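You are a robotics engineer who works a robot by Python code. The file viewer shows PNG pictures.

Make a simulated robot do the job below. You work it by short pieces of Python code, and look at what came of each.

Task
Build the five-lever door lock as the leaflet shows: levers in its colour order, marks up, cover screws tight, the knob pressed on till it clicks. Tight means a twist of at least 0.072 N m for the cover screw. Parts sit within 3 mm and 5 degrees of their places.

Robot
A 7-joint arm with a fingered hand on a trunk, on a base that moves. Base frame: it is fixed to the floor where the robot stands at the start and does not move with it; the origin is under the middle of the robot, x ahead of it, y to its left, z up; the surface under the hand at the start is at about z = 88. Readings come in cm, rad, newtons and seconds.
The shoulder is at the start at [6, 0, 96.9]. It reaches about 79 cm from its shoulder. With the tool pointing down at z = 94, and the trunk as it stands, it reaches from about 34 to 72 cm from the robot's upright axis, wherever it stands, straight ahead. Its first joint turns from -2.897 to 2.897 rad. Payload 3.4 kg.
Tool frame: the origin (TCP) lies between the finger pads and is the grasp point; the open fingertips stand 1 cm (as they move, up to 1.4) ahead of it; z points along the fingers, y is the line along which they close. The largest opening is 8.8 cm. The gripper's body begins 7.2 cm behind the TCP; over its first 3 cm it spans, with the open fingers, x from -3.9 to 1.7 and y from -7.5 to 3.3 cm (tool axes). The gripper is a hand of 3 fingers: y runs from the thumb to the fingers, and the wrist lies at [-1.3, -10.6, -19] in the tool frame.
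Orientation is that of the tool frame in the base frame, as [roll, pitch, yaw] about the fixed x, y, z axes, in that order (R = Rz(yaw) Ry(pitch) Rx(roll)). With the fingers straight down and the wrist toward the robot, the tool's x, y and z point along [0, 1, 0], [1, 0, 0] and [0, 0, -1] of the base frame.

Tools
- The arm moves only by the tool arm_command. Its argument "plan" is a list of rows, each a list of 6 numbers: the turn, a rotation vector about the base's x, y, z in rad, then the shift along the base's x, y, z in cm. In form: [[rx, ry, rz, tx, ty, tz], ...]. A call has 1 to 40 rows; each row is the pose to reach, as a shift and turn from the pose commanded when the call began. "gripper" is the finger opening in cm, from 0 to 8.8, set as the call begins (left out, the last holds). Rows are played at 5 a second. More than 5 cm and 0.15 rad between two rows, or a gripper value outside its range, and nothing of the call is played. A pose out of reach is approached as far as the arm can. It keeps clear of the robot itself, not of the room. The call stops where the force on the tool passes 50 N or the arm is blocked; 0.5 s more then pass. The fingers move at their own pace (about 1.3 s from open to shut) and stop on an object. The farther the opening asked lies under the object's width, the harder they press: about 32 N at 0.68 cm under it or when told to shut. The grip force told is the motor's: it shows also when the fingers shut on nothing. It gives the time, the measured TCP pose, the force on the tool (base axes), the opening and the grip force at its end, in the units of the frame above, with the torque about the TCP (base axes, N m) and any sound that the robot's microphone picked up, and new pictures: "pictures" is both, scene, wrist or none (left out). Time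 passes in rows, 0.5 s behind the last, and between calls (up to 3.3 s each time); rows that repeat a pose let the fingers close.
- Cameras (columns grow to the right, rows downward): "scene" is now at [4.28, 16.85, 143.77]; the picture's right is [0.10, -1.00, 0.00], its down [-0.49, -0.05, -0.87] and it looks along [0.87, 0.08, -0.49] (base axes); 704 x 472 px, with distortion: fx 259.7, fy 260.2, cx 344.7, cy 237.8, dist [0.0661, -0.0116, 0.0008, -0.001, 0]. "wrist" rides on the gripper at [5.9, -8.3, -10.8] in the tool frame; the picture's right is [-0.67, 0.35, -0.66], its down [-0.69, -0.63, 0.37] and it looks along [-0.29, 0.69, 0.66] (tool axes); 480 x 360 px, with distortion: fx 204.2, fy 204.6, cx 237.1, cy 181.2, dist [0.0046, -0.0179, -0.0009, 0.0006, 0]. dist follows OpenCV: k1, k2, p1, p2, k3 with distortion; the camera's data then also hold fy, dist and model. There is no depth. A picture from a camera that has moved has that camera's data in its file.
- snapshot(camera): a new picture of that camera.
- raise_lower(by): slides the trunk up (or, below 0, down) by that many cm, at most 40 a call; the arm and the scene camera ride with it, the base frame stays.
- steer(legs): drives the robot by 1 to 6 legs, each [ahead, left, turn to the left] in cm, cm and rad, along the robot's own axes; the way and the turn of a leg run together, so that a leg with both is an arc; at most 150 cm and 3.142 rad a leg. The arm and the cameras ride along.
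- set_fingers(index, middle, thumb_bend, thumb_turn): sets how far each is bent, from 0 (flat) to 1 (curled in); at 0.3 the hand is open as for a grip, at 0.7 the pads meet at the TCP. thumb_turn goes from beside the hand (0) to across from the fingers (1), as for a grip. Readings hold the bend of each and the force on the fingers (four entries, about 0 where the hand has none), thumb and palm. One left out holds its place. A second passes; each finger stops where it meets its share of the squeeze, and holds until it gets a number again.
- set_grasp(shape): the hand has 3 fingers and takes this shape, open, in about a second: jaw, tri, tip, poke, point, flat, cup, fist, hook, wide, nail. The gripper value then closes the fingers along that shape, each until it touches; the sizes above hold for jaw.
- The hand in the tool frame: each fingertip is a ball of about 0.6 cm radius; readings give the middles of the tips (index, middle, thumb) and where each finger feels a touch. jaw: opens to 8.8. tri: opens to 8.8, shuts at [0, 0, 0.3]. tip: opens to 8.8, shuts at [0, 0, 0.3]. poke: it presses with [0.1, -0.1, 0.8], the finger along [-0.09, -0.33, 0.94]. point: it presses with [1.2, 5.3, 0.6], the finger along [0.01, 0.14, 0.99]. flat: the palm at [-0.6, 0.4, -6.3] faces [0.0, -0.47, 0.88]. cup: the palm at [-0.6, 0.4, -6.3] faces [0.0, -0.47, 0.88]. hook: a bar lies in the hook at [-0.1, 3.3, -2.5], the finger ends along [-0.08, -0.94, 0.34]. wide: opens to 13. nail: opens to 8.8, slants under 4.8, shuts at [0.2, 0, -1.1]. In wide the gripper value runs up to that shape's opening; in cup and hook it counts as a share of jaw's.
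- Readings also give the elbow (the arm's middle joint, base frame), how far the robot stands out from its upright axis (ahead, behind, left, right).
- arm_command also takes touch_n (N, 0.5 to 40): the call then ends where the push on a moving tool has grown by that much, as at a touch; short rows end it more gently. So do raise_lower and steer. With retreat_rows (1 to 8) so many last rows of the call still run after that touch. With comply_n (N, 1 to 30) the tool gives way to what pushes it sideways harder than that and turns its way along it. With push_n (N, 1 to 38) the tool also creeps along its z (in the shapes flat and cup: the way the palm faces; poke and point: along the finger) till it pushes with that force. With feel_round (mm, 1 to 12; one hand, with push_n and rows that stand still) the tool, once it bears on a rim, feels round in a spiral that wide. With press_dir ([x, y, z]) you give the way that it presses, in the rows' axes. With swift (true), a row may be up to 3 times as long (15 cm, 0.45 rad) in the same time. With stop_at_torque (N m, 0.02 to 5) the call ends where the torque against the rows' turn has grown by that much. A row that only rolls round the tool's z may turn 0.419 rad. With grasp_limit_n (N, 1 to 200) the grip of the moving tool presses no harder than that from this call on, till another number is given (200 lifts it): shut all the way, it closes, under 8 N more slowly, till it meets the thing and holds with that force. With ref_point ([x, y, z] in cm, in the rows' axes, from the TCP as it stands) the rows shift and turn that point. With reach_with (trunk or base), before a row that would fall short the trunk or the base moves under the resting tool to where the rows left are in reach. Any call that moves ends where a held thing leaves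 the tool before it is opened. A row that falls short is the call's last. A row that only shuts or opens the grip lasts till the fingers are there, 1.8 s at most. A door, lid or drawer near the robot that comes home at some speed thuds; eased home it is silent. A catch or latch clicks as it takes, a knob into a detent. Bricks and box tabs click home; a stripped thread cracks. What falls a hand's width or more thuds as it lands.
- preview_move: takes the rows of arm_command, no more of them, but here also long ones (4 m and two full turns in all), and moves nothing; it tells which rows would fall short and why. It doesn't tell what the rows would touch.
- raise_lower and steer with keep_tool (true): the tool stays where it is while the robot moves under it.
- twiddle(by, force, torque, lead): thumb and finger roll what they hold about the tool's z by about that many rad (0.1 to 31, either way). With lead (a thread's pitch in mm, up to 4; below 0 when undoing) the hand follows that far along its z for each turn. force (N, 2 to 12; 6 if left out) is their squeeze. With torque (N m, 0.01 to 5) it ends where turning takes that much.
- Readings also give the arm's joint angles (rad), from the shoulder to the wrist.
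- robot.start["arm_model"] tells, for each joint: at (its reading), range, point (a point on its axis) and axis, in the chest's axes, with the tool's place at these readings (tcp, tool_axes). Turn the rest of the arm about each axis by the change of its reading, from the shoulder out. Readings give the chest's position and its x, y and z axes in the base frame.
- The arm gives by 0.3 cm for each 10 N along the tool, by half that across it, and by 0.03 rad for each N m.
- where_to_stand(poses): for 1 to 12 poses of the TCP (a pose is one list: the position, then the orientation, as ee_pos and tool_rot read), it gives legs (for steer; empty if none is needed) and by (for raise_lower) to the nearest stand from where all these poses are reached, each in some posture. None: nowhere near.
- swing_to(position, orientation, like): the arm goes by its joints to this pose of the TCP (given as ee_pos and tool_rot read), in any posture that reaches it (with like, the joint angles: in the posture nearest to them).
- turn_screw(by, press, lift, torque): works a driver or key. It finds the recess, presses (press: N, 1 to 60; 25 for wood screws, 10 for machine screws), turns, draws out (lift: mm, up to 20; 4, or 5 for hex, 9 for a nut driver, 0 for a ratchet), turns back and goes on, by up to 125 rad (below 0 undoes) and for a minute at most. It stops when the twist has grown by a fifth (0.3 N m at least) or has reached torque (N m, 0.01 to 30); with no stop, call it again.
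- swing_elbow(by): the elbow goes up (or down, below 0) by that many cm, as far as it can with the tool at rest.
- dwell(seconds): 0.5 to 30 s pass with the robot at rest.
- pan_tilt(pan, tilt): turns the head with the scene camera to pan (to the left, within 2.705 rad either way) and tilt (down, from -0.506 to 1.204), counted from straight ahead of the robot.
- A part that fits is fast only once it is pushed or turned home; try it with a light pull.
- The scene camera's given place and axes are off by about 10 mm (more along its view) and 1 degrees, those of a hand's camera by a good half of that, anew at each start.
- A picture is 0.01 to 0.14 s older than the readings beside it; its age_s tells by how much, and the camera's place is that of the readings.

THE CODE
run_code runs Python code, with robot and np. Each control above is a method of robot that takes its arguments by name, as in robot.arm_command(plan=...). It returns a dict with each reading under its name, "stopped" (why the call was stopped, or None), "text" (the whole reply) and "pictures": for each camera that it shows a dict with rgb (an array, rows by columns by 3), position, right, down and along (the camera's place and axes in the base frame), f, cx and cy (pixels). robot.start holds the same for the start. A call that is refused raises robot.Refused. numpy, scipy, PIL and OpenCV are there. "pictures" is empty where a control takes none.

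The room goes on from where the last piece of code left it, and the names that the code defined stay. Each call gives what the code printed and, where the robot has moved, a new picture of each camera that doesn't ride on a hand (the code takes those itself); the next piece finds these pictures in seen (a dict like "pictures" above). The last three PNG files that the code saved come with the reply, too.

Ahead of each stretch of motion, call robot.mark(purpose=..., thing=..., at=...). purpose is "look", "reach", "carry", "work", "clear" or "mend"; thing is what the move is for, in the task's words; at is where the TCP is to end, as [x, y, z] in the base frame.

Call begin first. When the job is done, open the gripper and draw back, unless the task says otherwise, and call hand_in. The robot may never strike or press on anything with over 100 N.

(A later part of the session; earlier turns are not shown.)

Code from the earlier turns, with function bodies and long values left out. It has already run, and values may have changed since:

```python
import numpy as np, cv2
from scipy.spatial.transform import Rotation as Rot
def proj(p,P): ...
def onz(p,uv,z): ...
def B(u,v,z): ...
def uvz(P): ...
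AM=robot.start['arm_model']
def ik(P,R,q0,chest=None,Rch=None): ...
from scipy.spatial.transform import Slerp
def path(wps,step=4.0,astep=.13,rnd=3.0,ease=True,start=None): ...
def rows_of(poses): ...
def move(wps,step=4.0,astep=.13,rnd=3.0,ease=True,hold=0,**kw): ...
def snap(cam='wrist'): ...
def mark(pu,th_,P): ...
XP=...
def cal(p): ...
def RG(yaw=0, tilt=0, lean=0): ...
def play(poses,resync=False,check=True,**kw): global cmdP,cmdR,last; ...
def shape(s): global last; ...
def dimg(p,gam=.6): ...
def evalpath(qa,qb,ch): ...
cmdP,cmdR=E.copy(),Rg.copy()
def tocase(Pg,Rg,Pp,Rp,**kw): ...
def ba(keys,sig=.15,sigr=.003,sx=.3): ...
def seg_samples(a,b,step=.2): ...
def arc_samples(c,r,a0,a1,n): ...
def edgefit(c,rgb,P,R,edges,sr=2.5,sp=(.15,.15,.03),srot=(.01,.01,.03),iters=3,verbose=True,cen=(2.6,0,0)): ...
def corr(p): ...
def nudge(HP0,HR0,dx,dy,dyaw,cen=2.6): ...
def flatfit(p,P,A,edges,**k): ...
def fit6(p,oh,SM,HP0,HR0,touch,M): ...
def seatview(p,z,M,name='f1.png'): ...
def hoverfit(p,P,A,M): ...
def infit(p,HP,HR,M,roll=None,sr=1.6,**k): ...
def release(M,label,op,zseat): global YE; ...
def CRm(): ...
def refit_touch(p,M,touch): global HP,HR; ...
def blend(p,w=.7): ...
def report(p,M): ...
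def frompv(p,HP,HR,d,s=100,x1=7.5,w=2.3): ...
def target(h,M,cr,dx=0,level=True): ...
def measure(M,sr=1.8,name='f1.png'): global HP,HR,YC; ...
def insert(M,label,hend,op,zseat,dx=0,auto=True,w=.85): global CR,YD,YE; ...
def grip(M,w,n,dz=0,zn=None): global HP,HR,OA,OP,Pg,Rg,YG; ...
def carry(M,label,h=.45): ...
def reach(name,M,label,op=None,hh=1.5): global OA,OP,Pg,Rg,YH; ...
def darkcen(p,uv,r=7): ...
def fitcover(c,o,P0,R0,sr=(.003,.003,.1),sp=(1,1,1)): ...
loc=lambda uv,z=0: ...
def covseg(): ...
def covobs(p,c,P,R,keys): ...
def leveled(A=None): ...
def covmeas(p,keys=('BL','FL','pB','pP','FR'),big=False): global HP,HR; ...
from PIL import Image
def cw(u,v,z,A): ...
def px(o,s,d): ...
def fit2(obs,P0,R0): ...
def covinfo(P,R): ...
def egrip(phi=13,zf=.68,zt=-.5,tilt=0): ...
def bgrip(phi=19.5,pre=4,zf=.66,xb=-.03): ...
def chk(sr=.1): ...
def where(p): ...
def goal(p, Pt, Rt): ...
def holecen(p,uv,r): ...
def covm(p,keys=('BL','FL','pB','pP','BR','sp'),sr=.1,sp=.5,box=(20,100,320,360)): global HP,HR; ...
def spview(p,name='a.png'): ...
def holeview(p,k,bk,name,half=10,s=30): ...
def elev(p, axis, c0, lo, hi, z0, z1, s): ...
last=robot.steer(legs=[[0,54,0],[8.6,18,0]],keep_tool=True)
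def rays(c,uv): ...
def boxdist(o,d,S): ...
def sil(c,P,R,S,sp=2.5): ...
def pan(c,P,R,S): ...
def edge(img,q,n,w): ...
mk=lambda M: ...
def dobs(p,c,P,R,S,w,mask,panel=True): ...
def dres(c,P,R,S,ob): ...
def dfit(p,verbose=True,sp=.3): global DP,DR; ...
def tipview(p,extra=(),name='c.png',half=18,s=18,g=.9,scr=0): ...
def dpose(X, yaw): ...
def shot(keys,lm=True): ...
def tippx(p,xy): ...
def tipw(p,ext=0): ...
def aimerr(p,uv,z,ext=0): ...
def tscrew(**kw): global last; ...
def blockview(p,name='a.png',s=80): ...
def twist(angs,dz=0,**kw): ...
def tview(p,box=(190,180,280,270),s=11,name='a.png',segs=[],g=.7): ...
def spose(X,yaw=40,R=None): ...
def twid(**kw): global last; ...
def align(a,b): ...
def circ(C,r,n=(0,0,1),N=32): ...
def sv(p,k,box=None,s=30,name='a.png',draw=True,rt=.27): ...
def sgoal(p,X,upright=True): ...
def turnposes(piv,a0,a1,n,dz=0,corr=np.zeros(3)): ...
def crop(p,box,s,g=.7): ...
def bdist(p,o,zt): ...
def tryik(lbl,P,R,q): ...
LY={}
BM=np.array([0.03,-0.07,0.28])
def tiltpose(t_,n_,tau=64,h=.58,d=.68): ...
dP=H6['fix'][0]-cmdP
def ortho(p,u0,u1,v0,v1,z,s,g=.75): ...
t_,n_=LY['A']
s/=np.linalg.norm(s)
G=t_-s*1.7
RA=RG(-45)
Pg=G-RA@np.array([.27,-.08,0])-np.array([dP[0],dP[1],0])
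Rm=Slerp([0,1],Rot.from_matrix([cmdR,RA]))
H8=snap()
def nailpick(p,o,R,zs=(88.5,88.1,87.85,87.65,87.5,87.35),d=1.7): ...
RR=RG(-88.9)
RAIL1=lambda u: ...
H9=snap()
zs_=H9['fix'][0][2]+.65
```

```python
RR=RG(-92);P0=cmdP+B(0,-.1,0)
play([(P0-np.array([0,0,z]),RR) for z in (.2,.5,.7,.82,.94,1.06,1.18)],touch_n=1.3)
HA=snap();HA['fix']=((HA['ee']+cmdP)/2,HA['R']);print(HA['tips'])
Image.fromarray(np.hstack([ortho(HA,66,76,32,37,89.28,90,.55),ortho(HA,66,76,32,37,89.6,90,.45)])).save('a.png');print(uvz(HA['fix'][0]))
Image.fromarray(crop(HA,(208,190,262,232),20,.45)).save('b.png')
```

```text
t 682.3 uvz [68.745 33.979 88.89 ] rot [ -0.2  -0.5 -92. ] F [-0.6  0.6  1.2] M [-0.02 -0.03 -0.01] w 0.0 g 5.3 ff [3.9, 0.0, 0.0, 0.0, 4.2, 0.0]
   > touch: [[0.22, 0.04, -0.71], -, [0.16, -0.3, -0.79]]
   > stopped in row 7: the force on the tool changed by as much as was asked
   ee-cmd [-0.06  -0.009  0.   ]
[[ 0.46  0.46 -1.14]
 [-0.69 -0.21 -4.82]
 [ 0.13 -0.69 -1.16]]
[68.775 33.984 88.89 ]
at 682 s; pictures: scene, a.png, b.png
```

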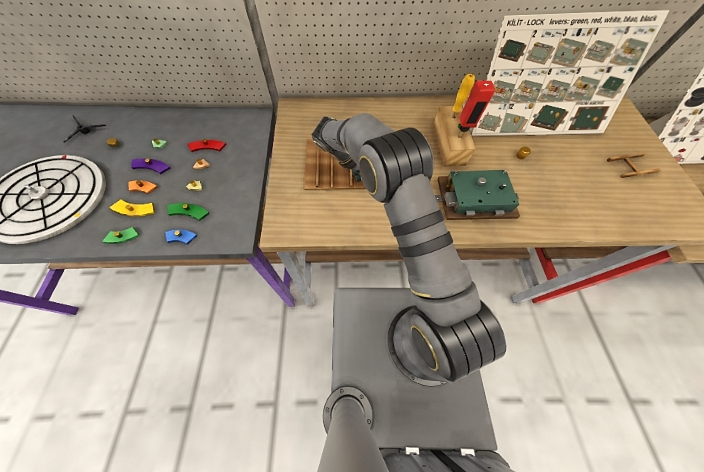

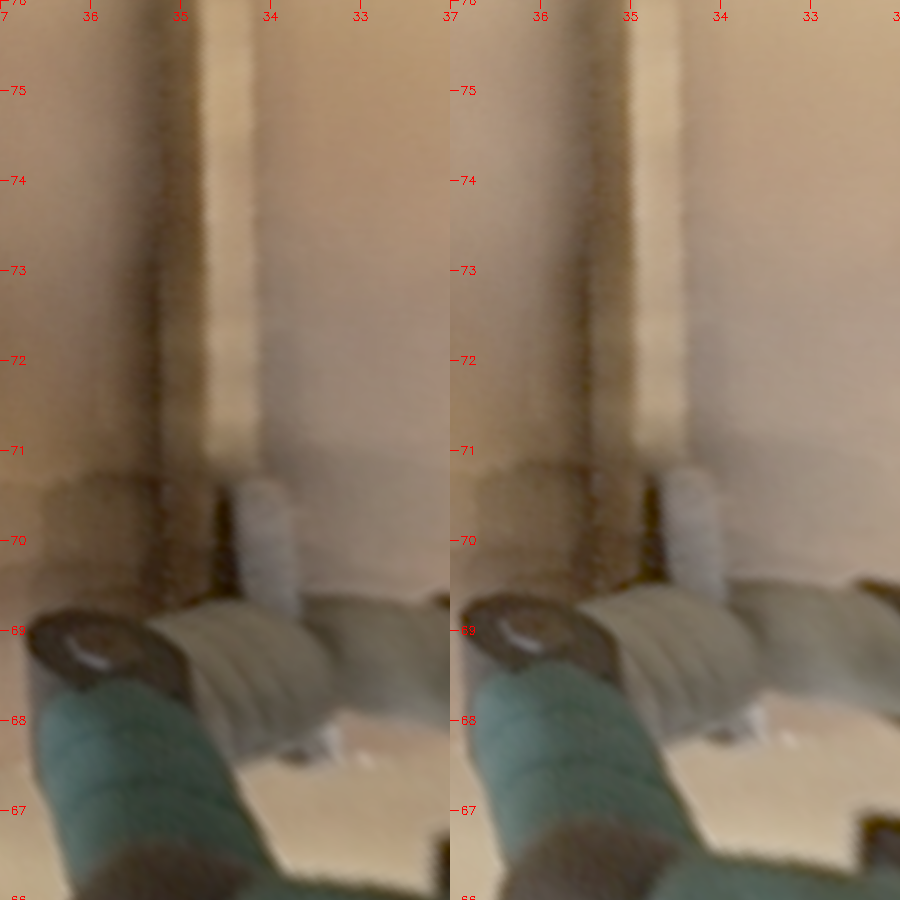

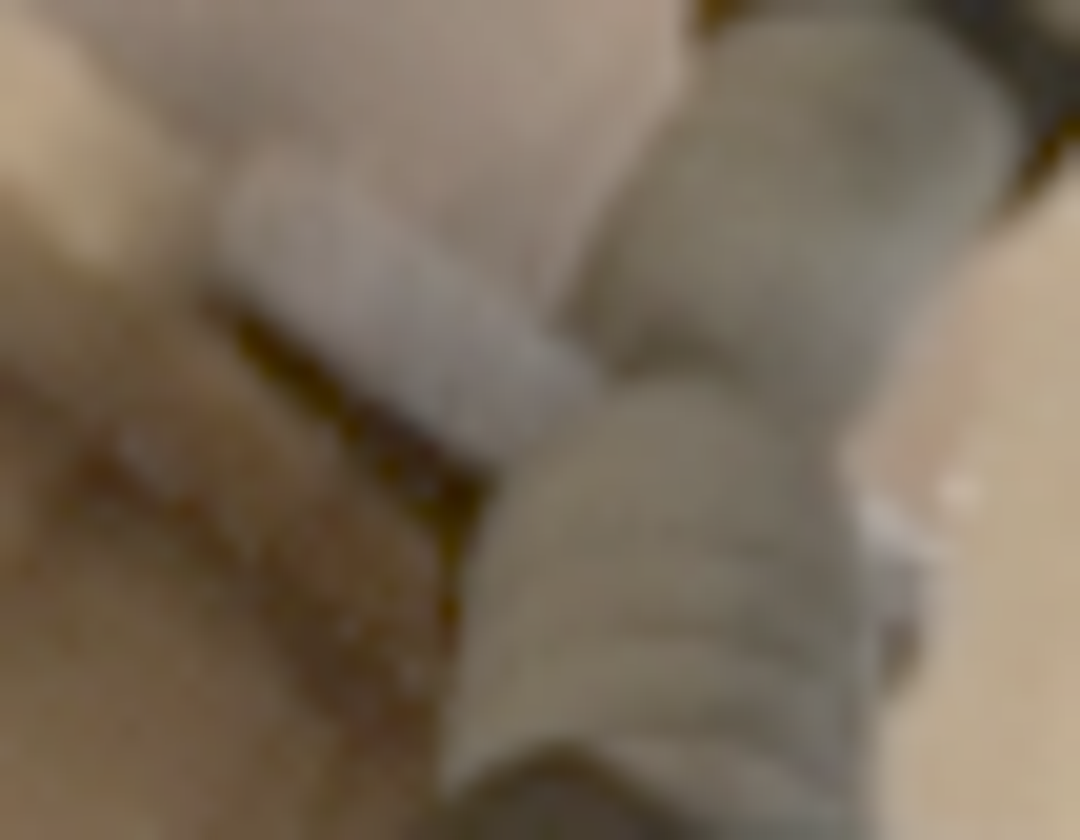

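```python
P0=cmdP+B(0,.09,0)
play([(P0+np.array([0,0,z]),RR) for z in (.04,0,-.03)])
play([(P0+np.array([0,0,z]),RR) for z in (-.03,-.03,0,.3,1.2,2.2,2.6)],gripper=1.8)
HB=snap();HB['fix']=((HB['ee']+cmdP)/2,HB['R'])
Image.fromarray(np.hstack([ortho(HB,66,76,32,37,89.28,90,.55),ortho(HB,66,76,32,37,89.62,90,.55)])).save('a.png');print(uvz(HB['fix'][0]))
```

```text
t 683.1 uvz [68.818 34.108 88.98 ] rot [ -0.1  -0.4 -92. ] F [0.5 0.2 0. ] M [-0.02 -0.03  0.01] w 0.0 g 5.1 ff [4.8, 0.0, 0.0, 0.0, 4.8, 0.1]
   > touch: [[0.02, -0.11, -0.69], -, [0.24, -0.28, -0.76]]
   ee-cmd [0.014 0.03  0.12 ]
t 685.8 uvz [68.886 34.147 91.59 ] rot [ -0.1  -0.4 -92. ] F [-0.3 -0.6 -0.3] M [ 0.02 -0.    0.01] w 1.8 g 0.0 ff [0.1, 0.0, 0.0, 0.0, 0.1, 0.1]
   ee-cmd [0.082 0.069 0.1  ]
[68.845 34.113 91.54 ]
at 686 s; pictures: scene, a.png
```

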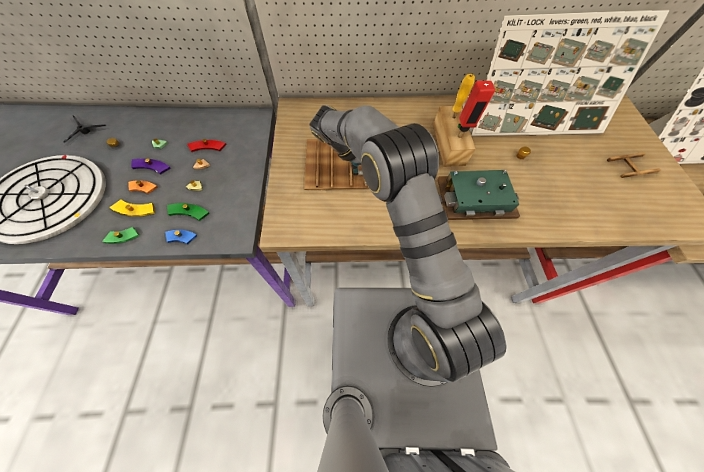

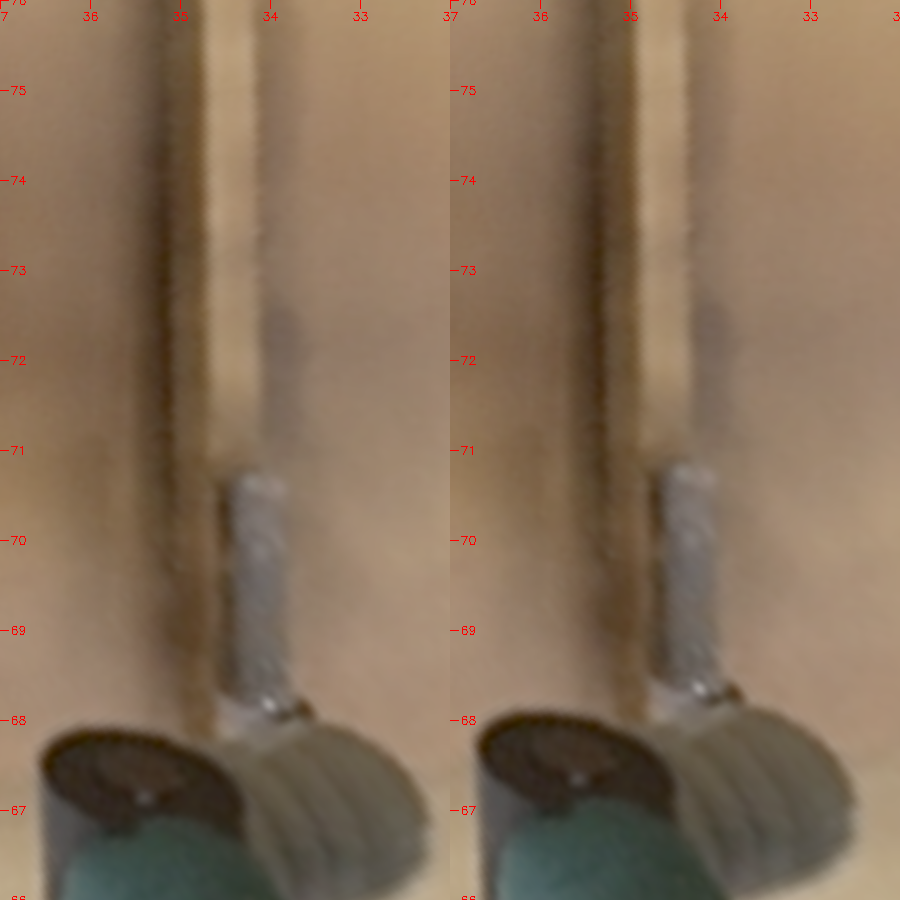

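```python
LY['Ar']=(B(70.78,34.33,89.53),B(68.42,34.38,89.74))
t_,n_=LY['B'];s=t_-n_;s[2]=0;s/=np.linalg.norm(s);G=t_-s*1.7;G[2]=0
RA=RG(-43);Pg=G-RA@np.array([.27,-.1,0])
mark('mend','cover screw',Pg+np.array([0,0,87.6]))
move([(Pg+B(-3,1.5,91.8),RG(-48)),(Pg+np.array([0,0,89.0]),RA)],step=3.4,rnd=2)
HC=snap();HC['fix']=((HC['ee']+cmdP)/2,HC['R']);print(HC['tips'],HC['q']);tview(HC,box=(190,170,290,260),s=10,g=.6);
```

```text
t 688.3 uvz [85.229 25.538 89.   ] rot [ -0.   -0.2 -43. ] F [ 1.3  0.3 -0.1] M [0.01 0.01 0.04] w 1.8 g 0.1 ff [0.0, 0.1, 0.0, 0.1, 0.0, 0.0]
   ee-cmd [-0.067 -0.003  0.   ]
[[ 0.16  1.54 -0.96]
 [-0.67 -0.35 -3.94]
 [ 0.24 -1.5  -1.28]] [-0.094  1.18   0.096  0.838 -0.803  0.833  1.326]
at 688 s; pictures: scene, a.png
```

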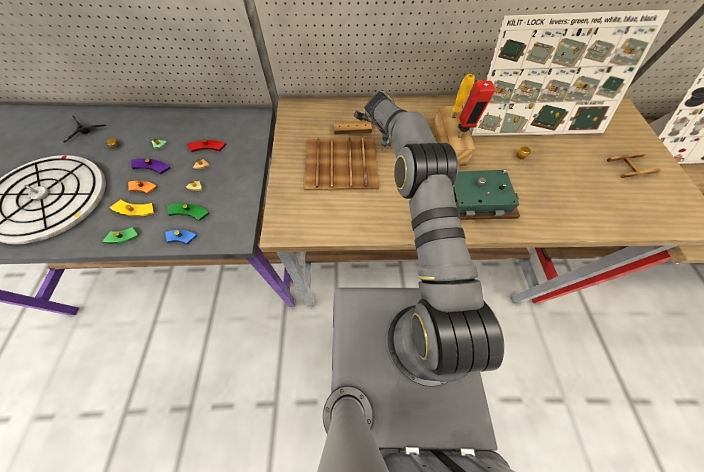

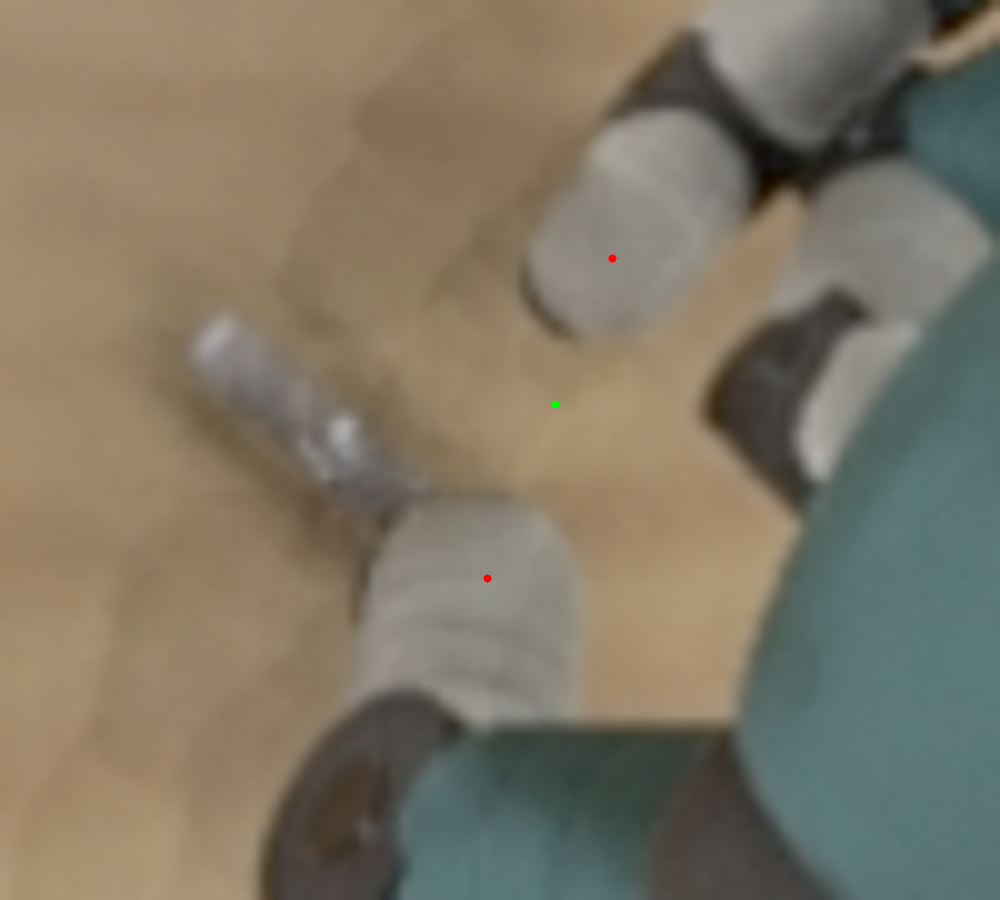

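```python
RR=RG(-92);RAIL2=lambda u:B(u,38.77+(u-67.4)*.02,0)
if nailpick(HC,px((190,170),10,dict(t=(208,332),n=(395,498))),RA):
    Pr=RAIL2(69.1)-RR@np.array([.3,-.26,0])
    mark('mend','cover screw',Pr+np.array([0,0,88.9]))
    move([(cmdP+np.array([0,0,2.4]),RA),(Pr+B(4,-.5,90.3),RG(-82)),(Pr+np.array([0,0,89.6]),RR)],step=2.4,rnd=1.5)
    if not last['stopped']:
        P0=cmdP.copy();play([(P0-np.array([0,0,z]),RR) for z in (.3,.45,.55)],touch_n=1.3)
HD=snap();HD['fix']=((HD['ee']+cmdP)/2,HD['R']);print(HD['tips'],HD['q'],uvz(HD['fix'][0]))
Image.fromarray(np.hstack([ortho(HD,66,76,36.5,41.5,89.28,90,.55),ortho(HD,66,76,36.5,41.5,HD['fix'][0][2]+.7,90,.45)])).save('a.png')
Image.fromarray(crop(HD,(208,190,262,232),20,.45)).save('b.png')
```

```text
[86.494 26.984 88.28 ] [85.203 25.768 88.47 ] 1.7831889734396051 43.30750019840326
t 689.9 uvz [85.356 25.566 87.49 ] rot [  0.1  -0.3 -43. ] F [-0.6 -0.9  2.2] M [ 0.02 -0.02  0.03] w 1.85 g 0.1 ff [1.4, 0.1, 0.0, 0.1, 0.0, 0.0]
   > touch: [[0.5, 1.25, -0.54], -, -]
   ee-cmd [0.163 0.026 0.14 ]
t 692.1 uvz [85.184 25.627 87.53 ] rot [  0.1  -0.3 -43. ] F [ 0.3 -0.5  3.7] M [ 0.02 -0.02 -0.01] w 0.16 g 5.4 ff [5.1, 0.0, 0.1, 0.1, 3.3, 0.0]
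   > mean force: [0.63, 0.08, 2.74]
   > touch: [[0.47, 0.24, -0.76], -, [0.23, -0.46, -0.9]]
   ee-cmd [0. 0. 0.]
t 695.1 uvz [68.813 38.628 89.39 ] rot [ -0.2  -0.2 -91.8] F [-0.5  0.5 -0.1] M [ 0.01 -0.01  0.  ] w 0.01 g 4.4 ff [3.3, 0.0, 0.0, 0.1, 3.1, 0.1]
   > touch: [[0.3, -0.03, -0.68], -, [0.34, -0.3, -0.74]]
   ee-cmd [ 0.022  0.073 -0.21 ]
t 696.5 uvz [68.847 38.53  89.01 ] rot [ -0.2  -0.1 -91.8] F [ 0.1 -0.3  1. ] M [-0.02 -0.04  0.02] w 0.04 g 4.8 ff [4.1, 0.0, 0.0, 0.1, 3.9, 0.0]
   > touch: [[0.31, 0.0, -0.81], -, [0.23, -0.29, -0.79]]
   > stopped in row 3: the force on the tool changed by as much as was asked
   ee-cmd [ 0.056 -0.024 -0.04 ]
[[ 0.47  0.46 -1.09]
 [-0.7  -0.21 -4.74]
 [ 0.19 -0.72 -1.17]] [-0.503  1.025 -0.009  1.122 -0.553  1.386  2.307] [68.819 38.542 89.03 ]
at 697 s; pictures: scene, a.png, b.png
```

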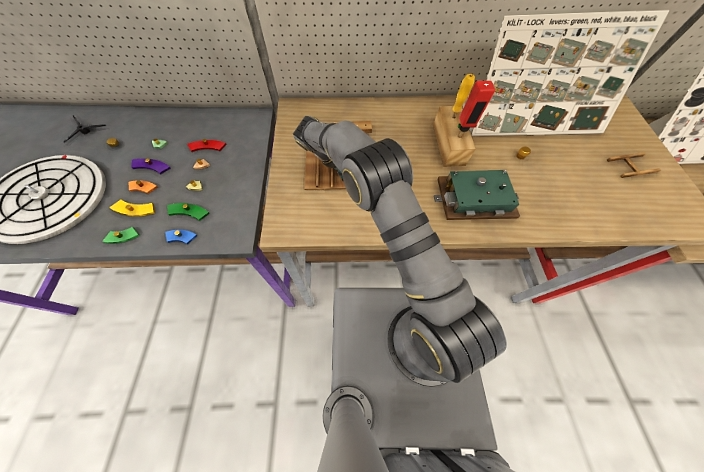

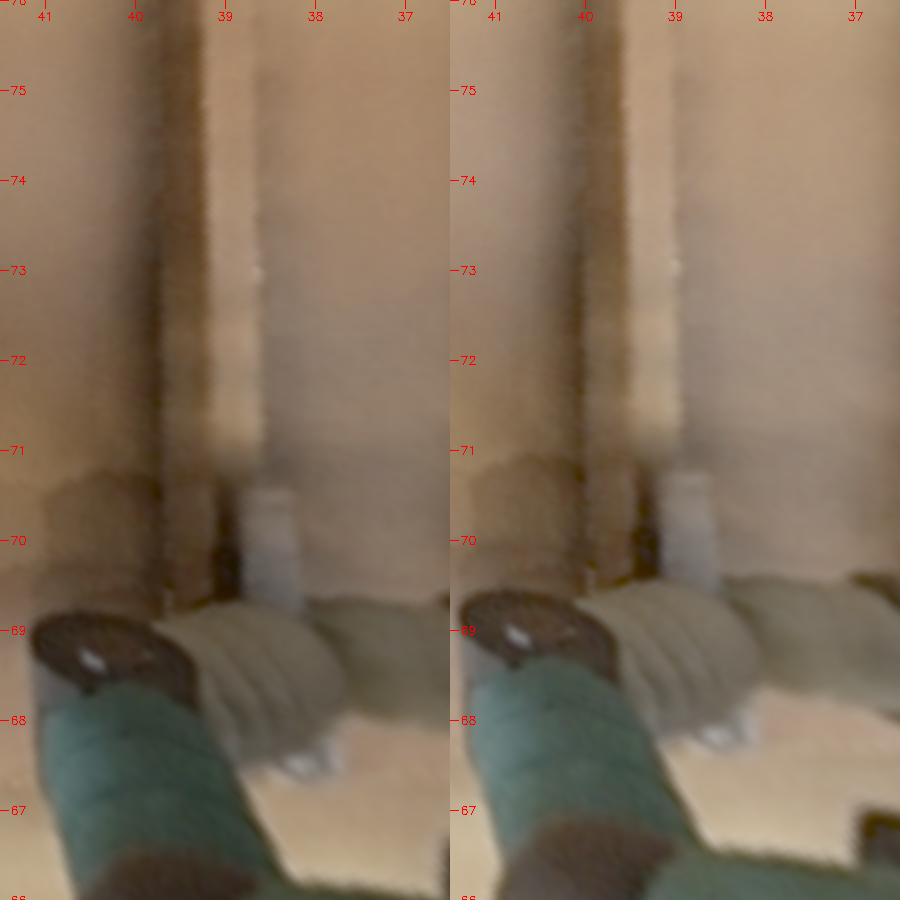

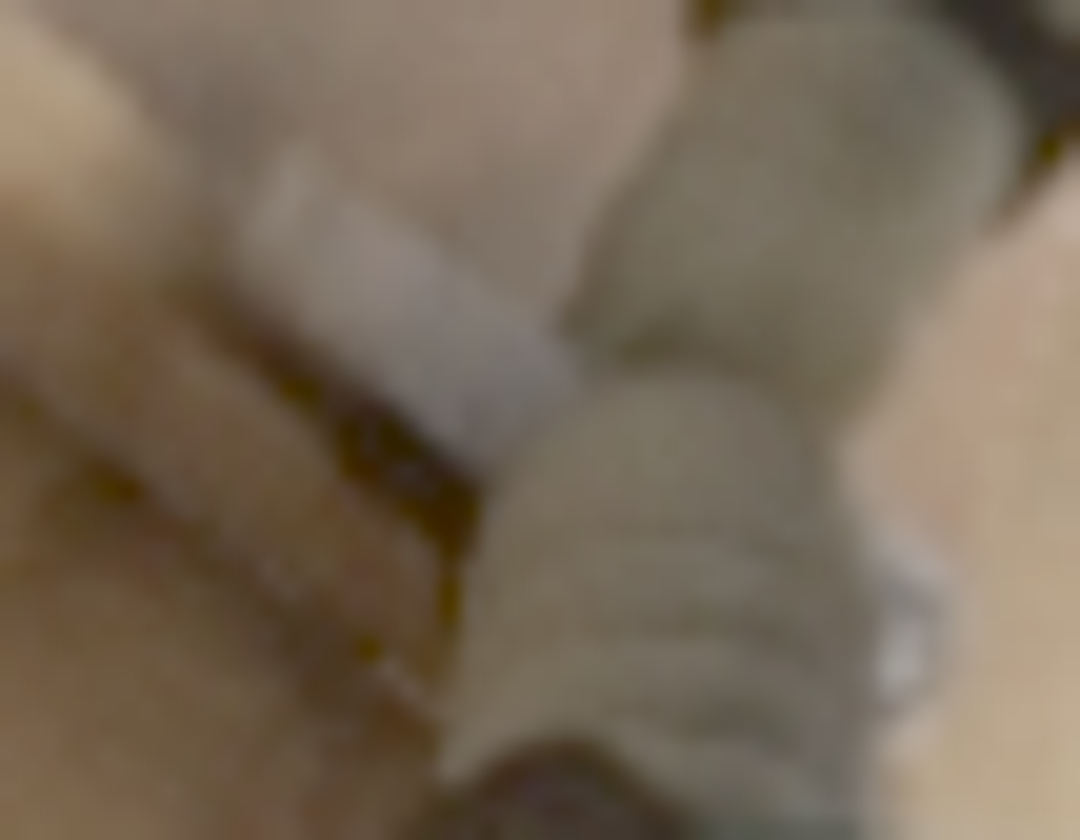

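```python
P0=cmdP+B(0,.11,0)
play([(P0+np.array([0,0,z]),RR) for z in (.02,-.03,-.06)])
play([(P0+np.array([0,0,z]),RR) for z in (-.06,-.06,-.03,.3,1.2,2.4,3.0)],gripper=1.8)
HE=snap();HE['fix']=((HE['ee']+cmdP)/2,HE['R'])
Image.fromarray(np.hstack([ortho(HE,66,76,32.5,41.5,89.28,60,.55),ortho(HE,66,76,32.5,41.5,89.62,60,.55)])).save('a.png');print(uvz(HE['fix'][0]))
def railpose(t_,n_,tau=68,d=.72,e=0.):
    s=t_-n_;G=n_+s/np.linalg.norm(s)*d+np.array([0,0,e]);sg=np.degrees(np.arctan2(*uvz(s)[1::-1]));R=RG(sg-90,-tau);return G-R@BM,R
Pg,Rg=railpose(B(70.75,38.85,89.53),B(68.4,38.8,89.74))
q=np.array(last['joint angles'])
for P_,R_ in path([(Pg+np.array([0,0,1.2]),Rg),(Pg,Rg)],3.6,.12,1,False): q,e_=ik(P_,R_,q)
print(np.round(q,2),e_)
for k in ('kFL','kFR'):
    for Y in (10,40):
        qq=q;w=0
        for P_,R_ in path([(Pg+np.array([0,0,7.]),RG(-75,-45)),(XP[k]+np.array([0,0,6]),RG(Y,17)),(XP[k]+np.array([0,0,1.5]),RG(Y,17))],3.6,.12,1,False,start=(Pg,Rg)): qq,e_=ik(P_,R_,qq);w=max(w,e_)
        print(k,Y,np.round(qq,2),round(w,2))
```

```text
t 697.3 uvz [68.889 38.827 89.02 ] rot [ -0.2  -0.1 -91.8] F [ 0.4 -0.2  2. ] M [-0.   -0.01  0.  ] w 0.04 g 5.0 ff [4.3, 0.1, 0.0, 0.0, 3.8, 0.0]
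   > touch: [[0.23, 0.0, -0.76], -, [0.27, -0.22, -0.8]]
   ee-cmd [0.098 0.163 0.03 ]
t 700.0 uvz [68.781 38.674 91.96 ] rot [ -0.2  -0.1 -91.8] F [ 1.1 -0.1  0.7] M [-0.04  0.02 -0.03] w 1.78 g 0.1 ff [0.0, 0.0, 0.0, 0.0, 0.1, 0.0]
   ee-cmd [-0.011  0.009 -0.09 ]
[68.786 38.669 92.005]
[-1.75  1.74 -1.2   1.83  0.33  0.48  2.99] 1.012481302184246e-05
kFL 10 [-0.78  0.67 -1.38  2.37 -1.24 -0.75  0.9 ] 0.0
kFL 40 [-0.57  1.07 -1.45  2.23 -1.25 -1.47  0.62] 0.0
kFR 10 [-0.19  0.93 -1.25  1.99 -1.3  -1.08  0.9 ] 0.0
kFR 40 [-0.03  1.25 -1.39  1.76 -1.23 -1.66  0.62] 0.0
at 700 s; pictures: scene, a.png
```

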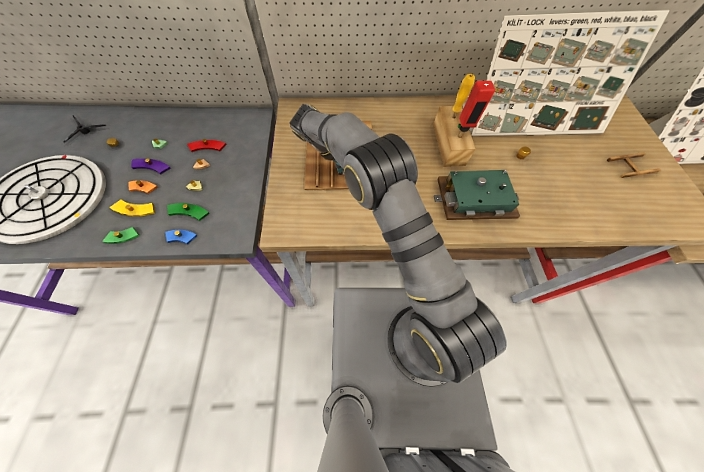

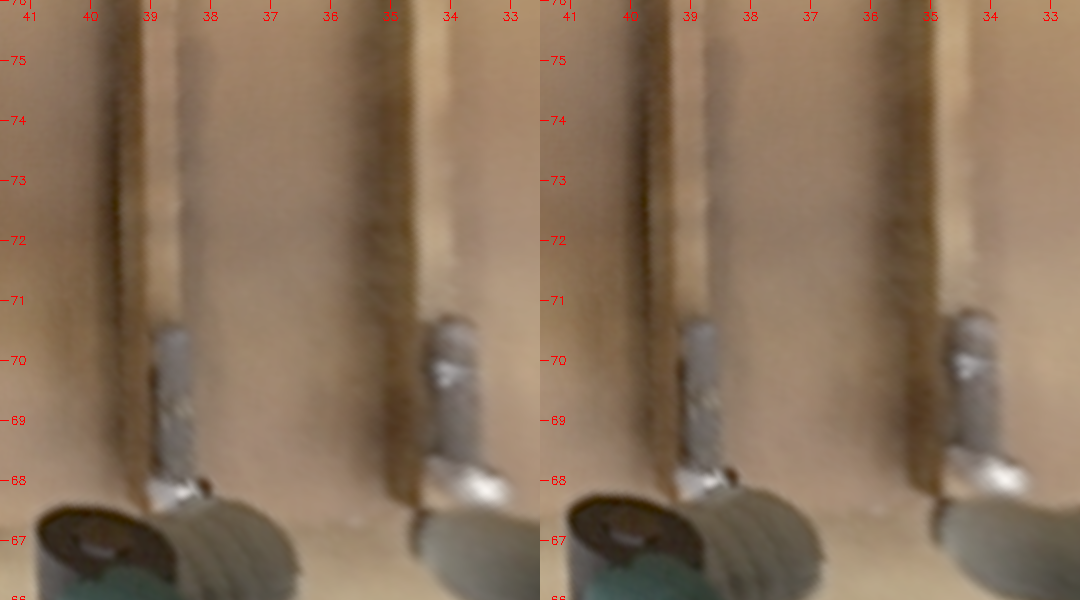

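```python
LY['Br']=(B(70.68,38.81,89.53),B(68.25,38.81,89.74));LY['Ar']=(B(70.78,34.3,89.53),B(68.43,34.35,89.74))
Pg,Rg=railpose(*LY['Br']);ch=np.array(last['chest position']);qs=np.array(last['joint angles']);print(qs)
lo,hi=np.array(AM['range']).T
for j3 in (-1.0,-.6,-.3,0,.3,.6,1.0):
    for seed in ([-.5,.9,j3,2,0,-.8,1.8],[-.5,.9,j3,2,-1.5,.8,2.8],[-.5,.9,j3,2,2,.8,-1]):
        q,e_=ik(Pg+np.array([0,0,1.5]),Rg,np.array(seed));print(j3,np.round(q,2),round(e_,2))
```

```text
[-0.51   0.965 -0.012  1.127 -0.545  1.435  2.279]
-1.0 [-0.79  0.92 -0.07  1.84  1.57 -1.18  0.93] 0.0
-1.0 [-1.75  1.69 -1.21  1.84  0.29  0.5   2.99] 0.0
-1.0 [-1.62  1.42 -1.03  1.84  2.73 -0.52  0.38] 0.0
-0.6 [-0.67  0.92  0.06  1.84  1.49 -1.26  0.93] 0.0
-0.6 [-1.75  1.69 -1.21  1.84  0.29  0.5   2.99] 0.0
-0.6 [-1.6   1.39 -1.    1.84  2.66 -0.53  0.43] 0.0
-0.3 [-0.57  0.92  0.17  1.84  1.43 -1.33  0.92] 0.0
-0.3 [-1.75  1.69 -1.21  1.84  0.29  0.5   2.99] 0.0
-0.3 [-1.58  1.36 -0.98  1.84  2.59 -0.54  0.48] 0.0
0 [-0.47  0.94  0.27  1.84  1.37 -1.4   0.91] 0.0
0 [-1.75  1.69 -1.21  1.84  0.29  0.5   2.99] 0.0
0 [-1.56  1.33 -0.95  1.84  2.52 -0.56  0.53] 0.0
0.3 [-0.38  0.97  0.38  1.84  1.31 -1.47  0.89] 0.0
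0.3 [-1.75  1.69 -1.21  1.84  0.29  0.5   2.99] 0.0
0.3 [-1.52  1.28 -0.91  1.84  2.41 -0.59  0.6 ] 0.0
0.6 [-0.29  1.    0.48  1.84  1.25 -1.53  0.87] 0.0
0.6 [-1.75  1.69 -1.21  1.84  0.29  0.5   2.99] 0.0
0.6 [-1.4   1.16 -0.76  1.84  2.15 -0.7   0.76] 0.0
1.0 [-0.18  1.06  0.6   1.84  1.16 -1.62  0.84] 0.0
1.0 [-1.75  1.69 -1.21  1.84  0.29  0.5   2.99] 0.0
1.0 [-0.88  0.92 -0.17  1.84  1.63 -1.12  0.93] 0.0
at 700 s; pictures: none, as the robot has not moved
```

```python
qb,_=ik(Pg+np.array([0,0,4]),Rg,np.array([-.7,.92,0,1.84,1.5,-1.2,.93]));o=evalpath(qs,qb,ch);print(np.round(o[::2],1))
for mid in (RG(-60,-45),RG(-50,-45),RG(-45,-50),RG(-55,-58)):
    wps=[(Pg+B(-1.5,0,4.5),mid),(Pg+np.array([0,0,1.5]),Rg)]
    ps=path(wps,3.6,.13,3,True);q=qs;w=0;mx=0
    for P_,R_ in ps:
        q1,e_=ik(P_,R_,q);mx=max(mx,np.abs(q1-q).max());q=q1;w=max(w,e_)
    print(len(ps),np.round(q,2),round(w,2),round(mx,2),robot.preview_move(plan=rows_of(ps))['text'][:120].split('\n')[0])
```

```text
[[ 69.   38.8  92.1  42.8  36.  123.5  68.   49.5 111.   -1. ]
 [ 68.1  45.4  88.3  42.4  36.3 123.9  66.6  50.  109.6  -1. ]
 [ 67.5  51.8  86.6  42.   36.6 124.2  65.1  50.3 108.2  -0.8]
 [ 67.7  57.1  86.5  41.7  36.9 124.5  63.5  50.6 106.9  -0.7]
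 [ 68.9  60.6  87.5  41.3  37.2 124.8  61.9  50.8 105.6  -0.6]
 [ 70.7  61.8  88.8  40.8  37.5 125.1  60.1  50.8 104.4  -0.4]
 [ 72.6  60.6  90.1  40.4  37.8 125.4  58.3  50.8 103.3  -0.4]
 [ 74.   57.   91.1  40.   38.  125.7  56.4  50.6 102.2  -0.3]
 [ 74.1  51.7  91.8  39.6  38.3 126.   54.5  50.3 101.3  -0.3]
 [ 72.4  45.3  92.6  39.1  38.5 126.3  52.6  49.9 100.4  -0.3]
 [ 68.7  38.7  93.8  38.7  38.7 126.6  50.6  49.3  99.7  -0.4]]
15 [-1.75  1.69 -1.21  1.84  0.29  0.5   2.99] 0.0 0.7 every row is in reach
17 [-1.75  1.69 -1.21  1.84  0.29  0.5   2.99] 0.0 0.56 every row is in reach
18 [-1.75  1.69 -1.21  1.84  0.29  0.5   2.99] 0.0 0.61 every row is in reach
17 [-1.75  1.69 -1.21  1.84  0.29  0.5   2.99] 0.0 0.65 every row is in reach
at 700 s; pictures: scene
```

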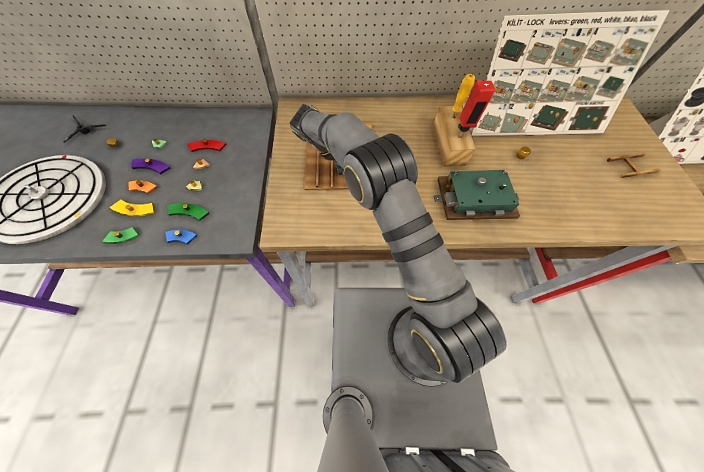

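```python
Pg,Rg=railpose(*LY['Br'],tau=62)
mark('mend','cover screw',Pg)
shape('tip')
Rm=Slerp([0,1],Rot.from_matrix([cmdR,Rg]))
move([(Pg+np.array([0,0,2.6]),Rm(.85).as_matrix()),(Pg+np.array([0,0,.9]),Rg)],step=3,astep=.11,rnd=1,gripper=1.7,grasp_limit_n=8,hold=1)
HF=snap();HF['fix']=((HF['ee']+cmdP)/2,HF['R']);print(HF['q'],uvz(last['elbow']),HF['tips']);tview(HF,box=(185,175,285,265),s=10,g=.6)
Image.fromarray(cv2.resize(dimg(HF,.7)['rgb'],None,fx=2.5,fy=2.5,interpolation=cv2.INTER_CUBIC)).save('c.png')
```

```text
t 704.0 uvz [68.839 38.775 90.58 ] rot [ 48.2 -48.1 -80.1] F [-0.2 -0.4 -0.7] M [ 0.    0.02 -0.03] w 1.68 g 0.1 ff [0.0, 0.0, 0.0, 0.0, 0.0, 0.0]
   ee-cmd [ 0.133  0.035 -0.103]
[-1.667  1.518 -1.15   1.838  0.098  0.482  3.004] [ 23.117  50.767 111.38 ] [[ 0.02  1.47  0.37]
 [-0.7  -0.39 -3.83]
 [ 0.07 -1.42  0.19]]
at 704 s; pictures: scene, a.png, c.png
```

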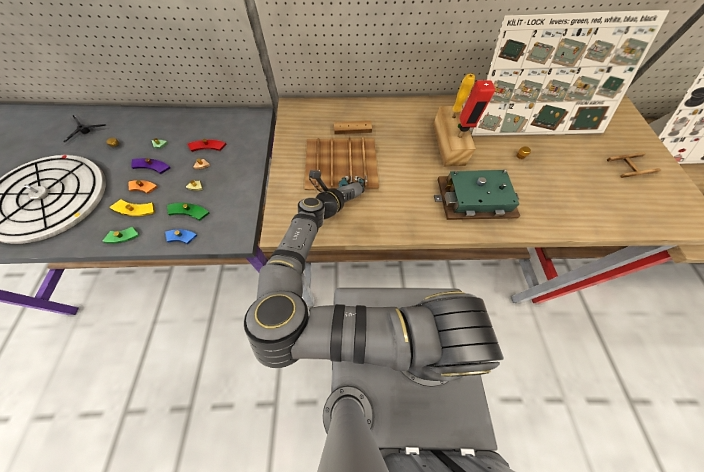

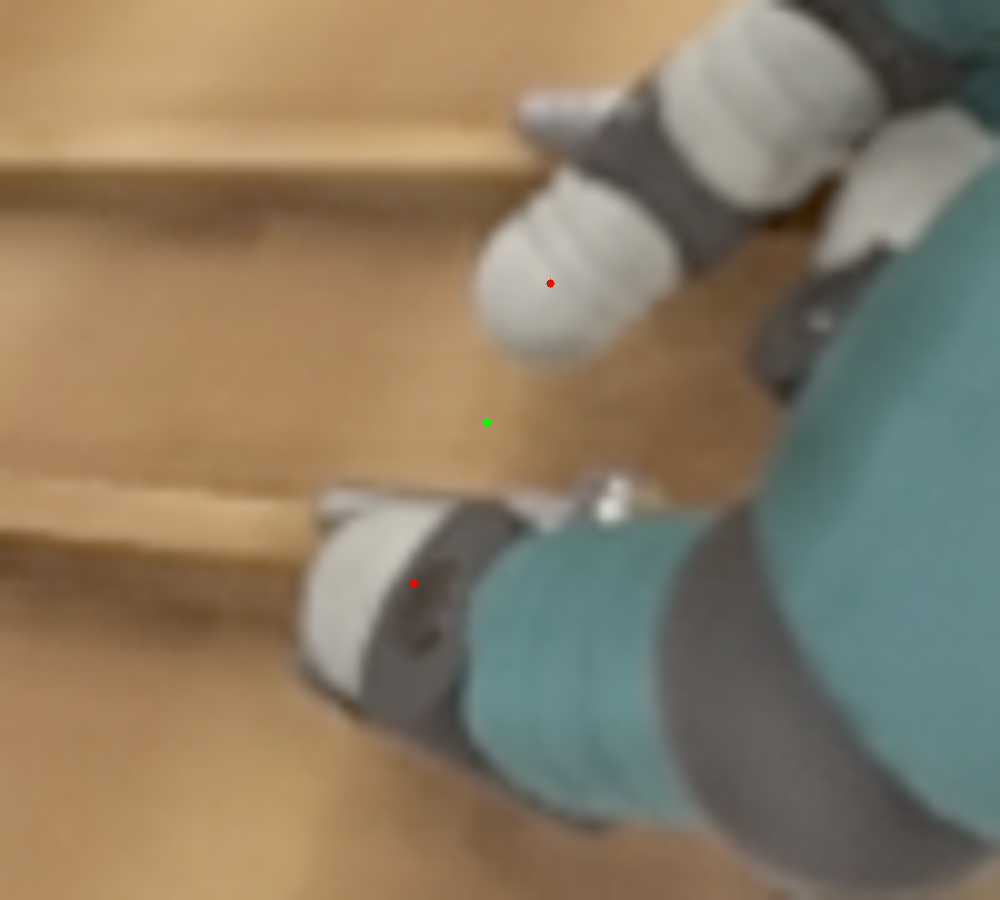

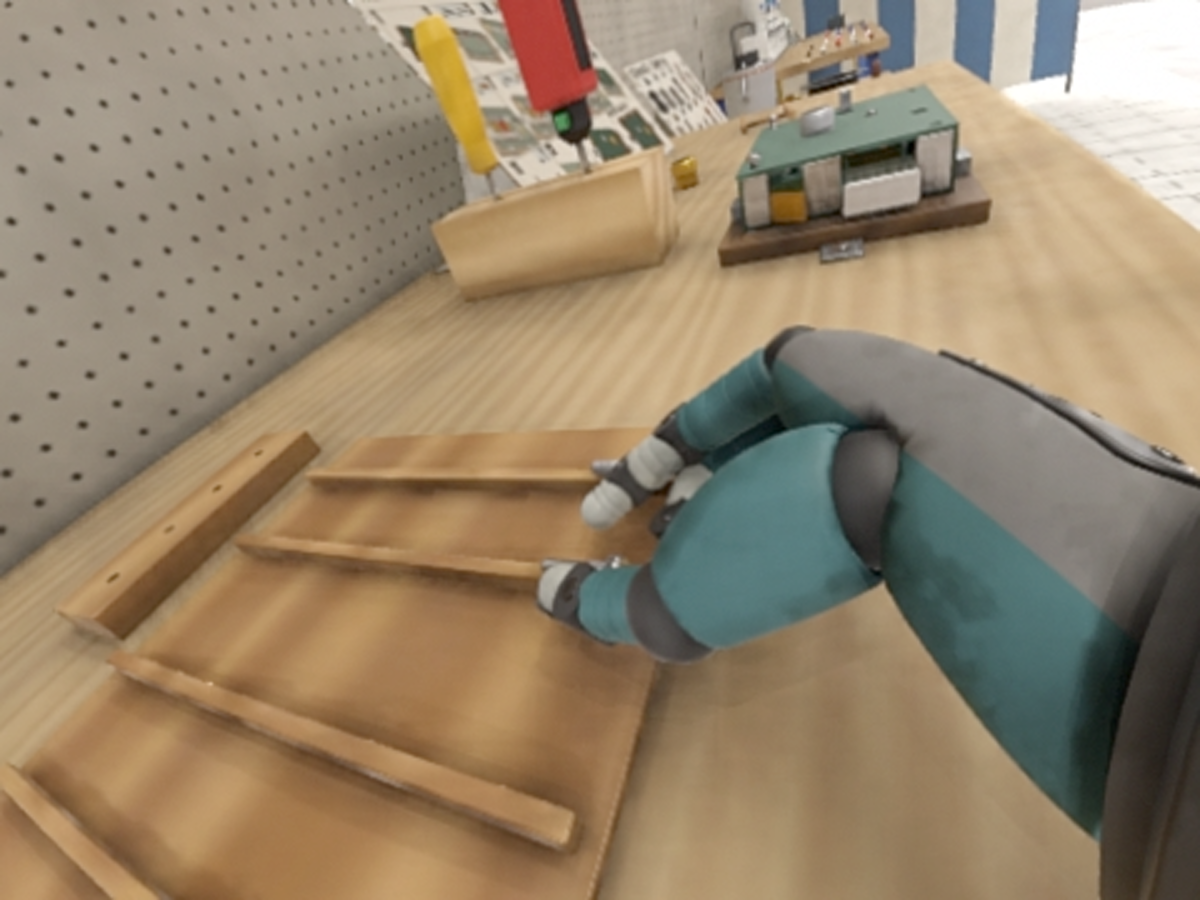

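```python
def railedges(p,ul,uh,z=89.28,v0=32.5,v1=49.5):
    c=cal(p);vs=np.arange(v0,v1,.02);prof=[]
    g=p['rgb'].astype(np.float32).mean(2)
    for u in np.arange(ul,uh,.1):
        Q=np.array([B(u,v+(u-67.4)*.02,z) for v in vs]);uv=proj(c,Q).astype(np.float32)
        ok=(uv[:,0]>1)&(uv[:,0]<478)&(uv[:,1]>1)&(uv[:,1]<358)
        r=cv2.remap(g,uv[None,:,0],uv[None,:,1],cv2.INTER_CUBIC)[0];r[~ok]=np.nan;prof.append(r)
    m=np.mean(prof,0);d=np.gradient(m);out=[]
    for vc in (34.28,38.77,43.27,47.77):
        w=(vs>vc+.1)&(vs<vc+.6);w2=(vs>vc-.6)&(vs<vc-.1)
        if np.isnan(d[w|w2]).any(): out.append(None);continue
        out.append((round(vs[w2][np.argmax(d[w2])],2),round(vs[w][np.argmin(d[w])],2)))
    return out
for n in ('H9','HA','HB','HD','HE','HF','GR','H6'):
    p=globals()[n];print(n,np.round(uvz(p['fix'][0]),2),round(cal(p)['position'][2]-89.28,2),railedges(p,73,77))
Image.fromarray(ortho(HF,66,88,31,50,89.28,45,.7)).save('a.png')
```

```text
H9 [68.84 34.1  89.88] 11.01 [(np.float64(33.96), np.float64(34.52)), (np.float64(38.48), np.float64(39.04)), None, None]
HA [68.77 33.98 88.89] 10.02 [(np.float64(34.06), np.float64(34.6)), (np.float64(38.52), np.float64(39.28)), None, None]
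HB [68.85 34.11 91.54] 12.69 [(np.float64(34.04), np.float64(34.56)), (np.float64(38.48), np.float64(39.2)), None, None]
HD [68.82 38.54 89.03] 10.17 [(np.float64(33.98), np.float64(34.56)), (np.float64(38.52), np.float64(39.06)), (np.float64(43.04), np.float64(43.84)), None]
HE [68.79 38.67 92.  ] 13.15 [(np.float64(33.88), np.float64(34.42)), (np.float64(38.42), np.float64(38.96)), (np.float64(43.02), np.float64(43.86)), None]
HF [68.77 38.76 90.63] 11.28 [(np.float64(34.02), np.float64(34.64)), (np.float64(38.58), np.float64(39.16)), (np.float64(42.68), np.float64(43.86)), None]
GR [84.45 28.96 98.73] 19.85 [(np.float64(34.08), np.float64(34.62)), (np.float64(38.58), np.float64(39.14)), (np.float64(42.68), np.float64(43.86)), (np.float64(47.18), np.float64(48.34))]
H6 [76.22 23.97 90.37] 10.82 [None, None, None, None]
at 704 s; pictures: a.png
```

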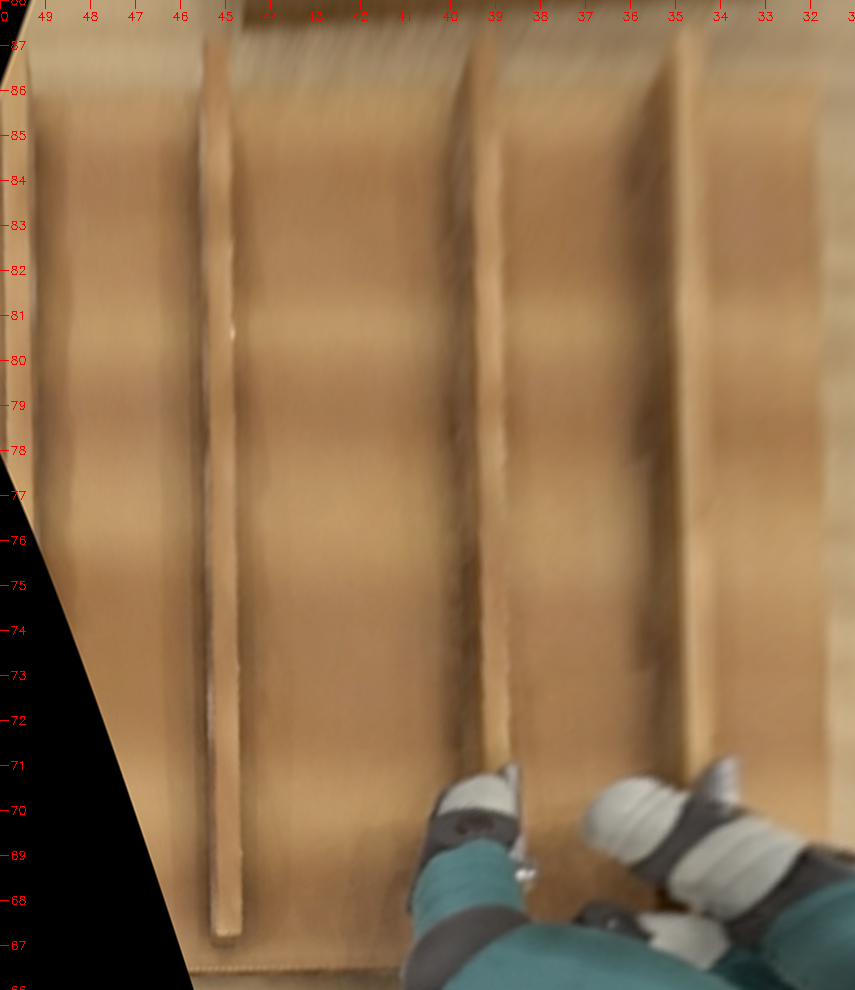

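```python
def railedges(p,ul,uh,z=89.28,v0=32.5,v1=51):
    c=cal(p);vs=np.arange(v0,v1,.01);prof=[]
    g=p['rgb'].astype(np.float32).mean(2)
    for u in np.arange(ul,uh,.1):
        Q=np.array([B(u,v+(u-67.4)*.02,z) for v in vs]);uv=proj(c,Q).astype(np.float32)
        ok=(uv[:,0]>1)&(uv[:,0]<478)&(uv[:,1]>1)&(uv[:,1]<358)
        r=cv2.remap(g,uv[None,:,0],uv[None,:,1],cv2.INTER_CUBIC)[0];r[~ok]=np.nan;prof.append(r)
    m=np.mean(prof,0);d=np.gradient(np.convolve(m,np.ones(7)/7,'same'));out=[]
    for vc in (34.28,38.8,44.9):
        w=(vs>vc+.1)&(vs<vc+.48);w2=(vs>vc-.5)&(vs<vc-.1)
        if np.isnan(d[w|w2]).any(): out.append((np.nan,np.nan));continue
        out.append((vs[w2][np.argmax(d[w2])],vs[w][np.argmin(d[w])]))
    return np.array(out)
for n in ('H9','HA','HB','HD','HE','HF','GR','G9'):
    p=globals()[n];e=railedges(p,72,76);m=e.mean(1);print(n,np.round(uvz(p['fix'][0]),2),round(cal(p)['position'][2]-89.28,2),e.round(2).ravel(),np.round(m,2),np.round(np.diff(m),2),round(m[2]-m[0],2))
```

```text
H9 [68.84 34.1  89.88] 11.01 [33.96 34.51 38.48 39.25   nan   nan] [34.23 38.86   nan] [4.63  nan] nan
HA [68.77 33.98 88.89] 10.02 [34.06 34.6  38.53 39.27   nan   nan] [34.33 38.9    nan] [4.57  nan] nan
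HB [68.85 34.11 91.54] 12.69 [34.03 34.57 38.48 39.21   nan   nan] [34.3  38.84   nan] [4.54  nan] nan
HD [68.82 38.54 89.03] 10.17 [33.97 34.56 38.53 39.07 44.58 45.24] [34.26 38.8  44.91] [4.53 6.11] 10.64
HE [68.79 38.67 92.  ] 13.15 [33.88 34.45 38.42 38.95 44.45 45.11] [34.16 38.68 44.78] [4.52 6.09] 10.61
HF [68.77 38.76 90.63] 11.28 [34.02 34.63 38.59 39.15 44.59 45.28] [34.32 38.87 44.93] [4.54 6.06] 10.61
GR [84.45 28.96 98.73] 19.85 [nan nan nan nan nan nan] [nan nan nan] [nan nan] nan
G9 [79.05 16.99 97.54] 18.72 [33.97 34.58 38.47 39.12   nan   nan] [34.27 38.79   nan] [4.52  nan] nan
at 704 s; pictures: none, as the robot has not moved
```

```python
HF['fix']=(np.r_[HF['fix'][0][:2],90.61],HF['R']);c=cal(HF)
o=px((185,175),10,dict(At=(522,112),Bt=(320,510)))
print(uvz(onz(c,o['At'],89.53)),uvz(onz(c,o['Bt'],89.53)))
off=cmdP-HF['fix'][0];Pt=Pg+B(.03,.13,0)
play([(Pt+off+np.array([0,0,z]),Rg) for z in (.7,.4,.15,0,0)],touch_n=1.5)
HG=snap();HG['fix']=(Pt,HG['R']);e=railedges(HG,72,76);m=e.mean(1);print(e.round(2).ravel(),m,m[2]-m[0],uvz(Pt),HG['tips']);tview(HG,box=(195,185,275,265),s=12,g=.6);
```

```text
[70.871 34.245 89.53 ] [70.754 38.922 89.53 ]
t 705.4 uvz [68.77  38.899 89.89 ] rot [ 48.2 -48.1 -80.1] F [-0.4  0.4  0.2] M [-0.01  0.01  0.03] w 1.68 g 0.1 ff [0.0, 0.0, 0.0, 0.0, 0.0, 0.1]
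   ee-cmd [0.1   0.047 0.034]
[34.18 34.69 38.65 39.22 44.64 45.33] [34.435 38.935 44.985] 10.549999999997894 [68.736 38.87  89.783] [[ 0.02  1.47  0.37]
 [-0.7  -0.39 -3.83]
 [ 0.07 -1.42  0.19]]
at 705 s; pictures: scene, a.png
```

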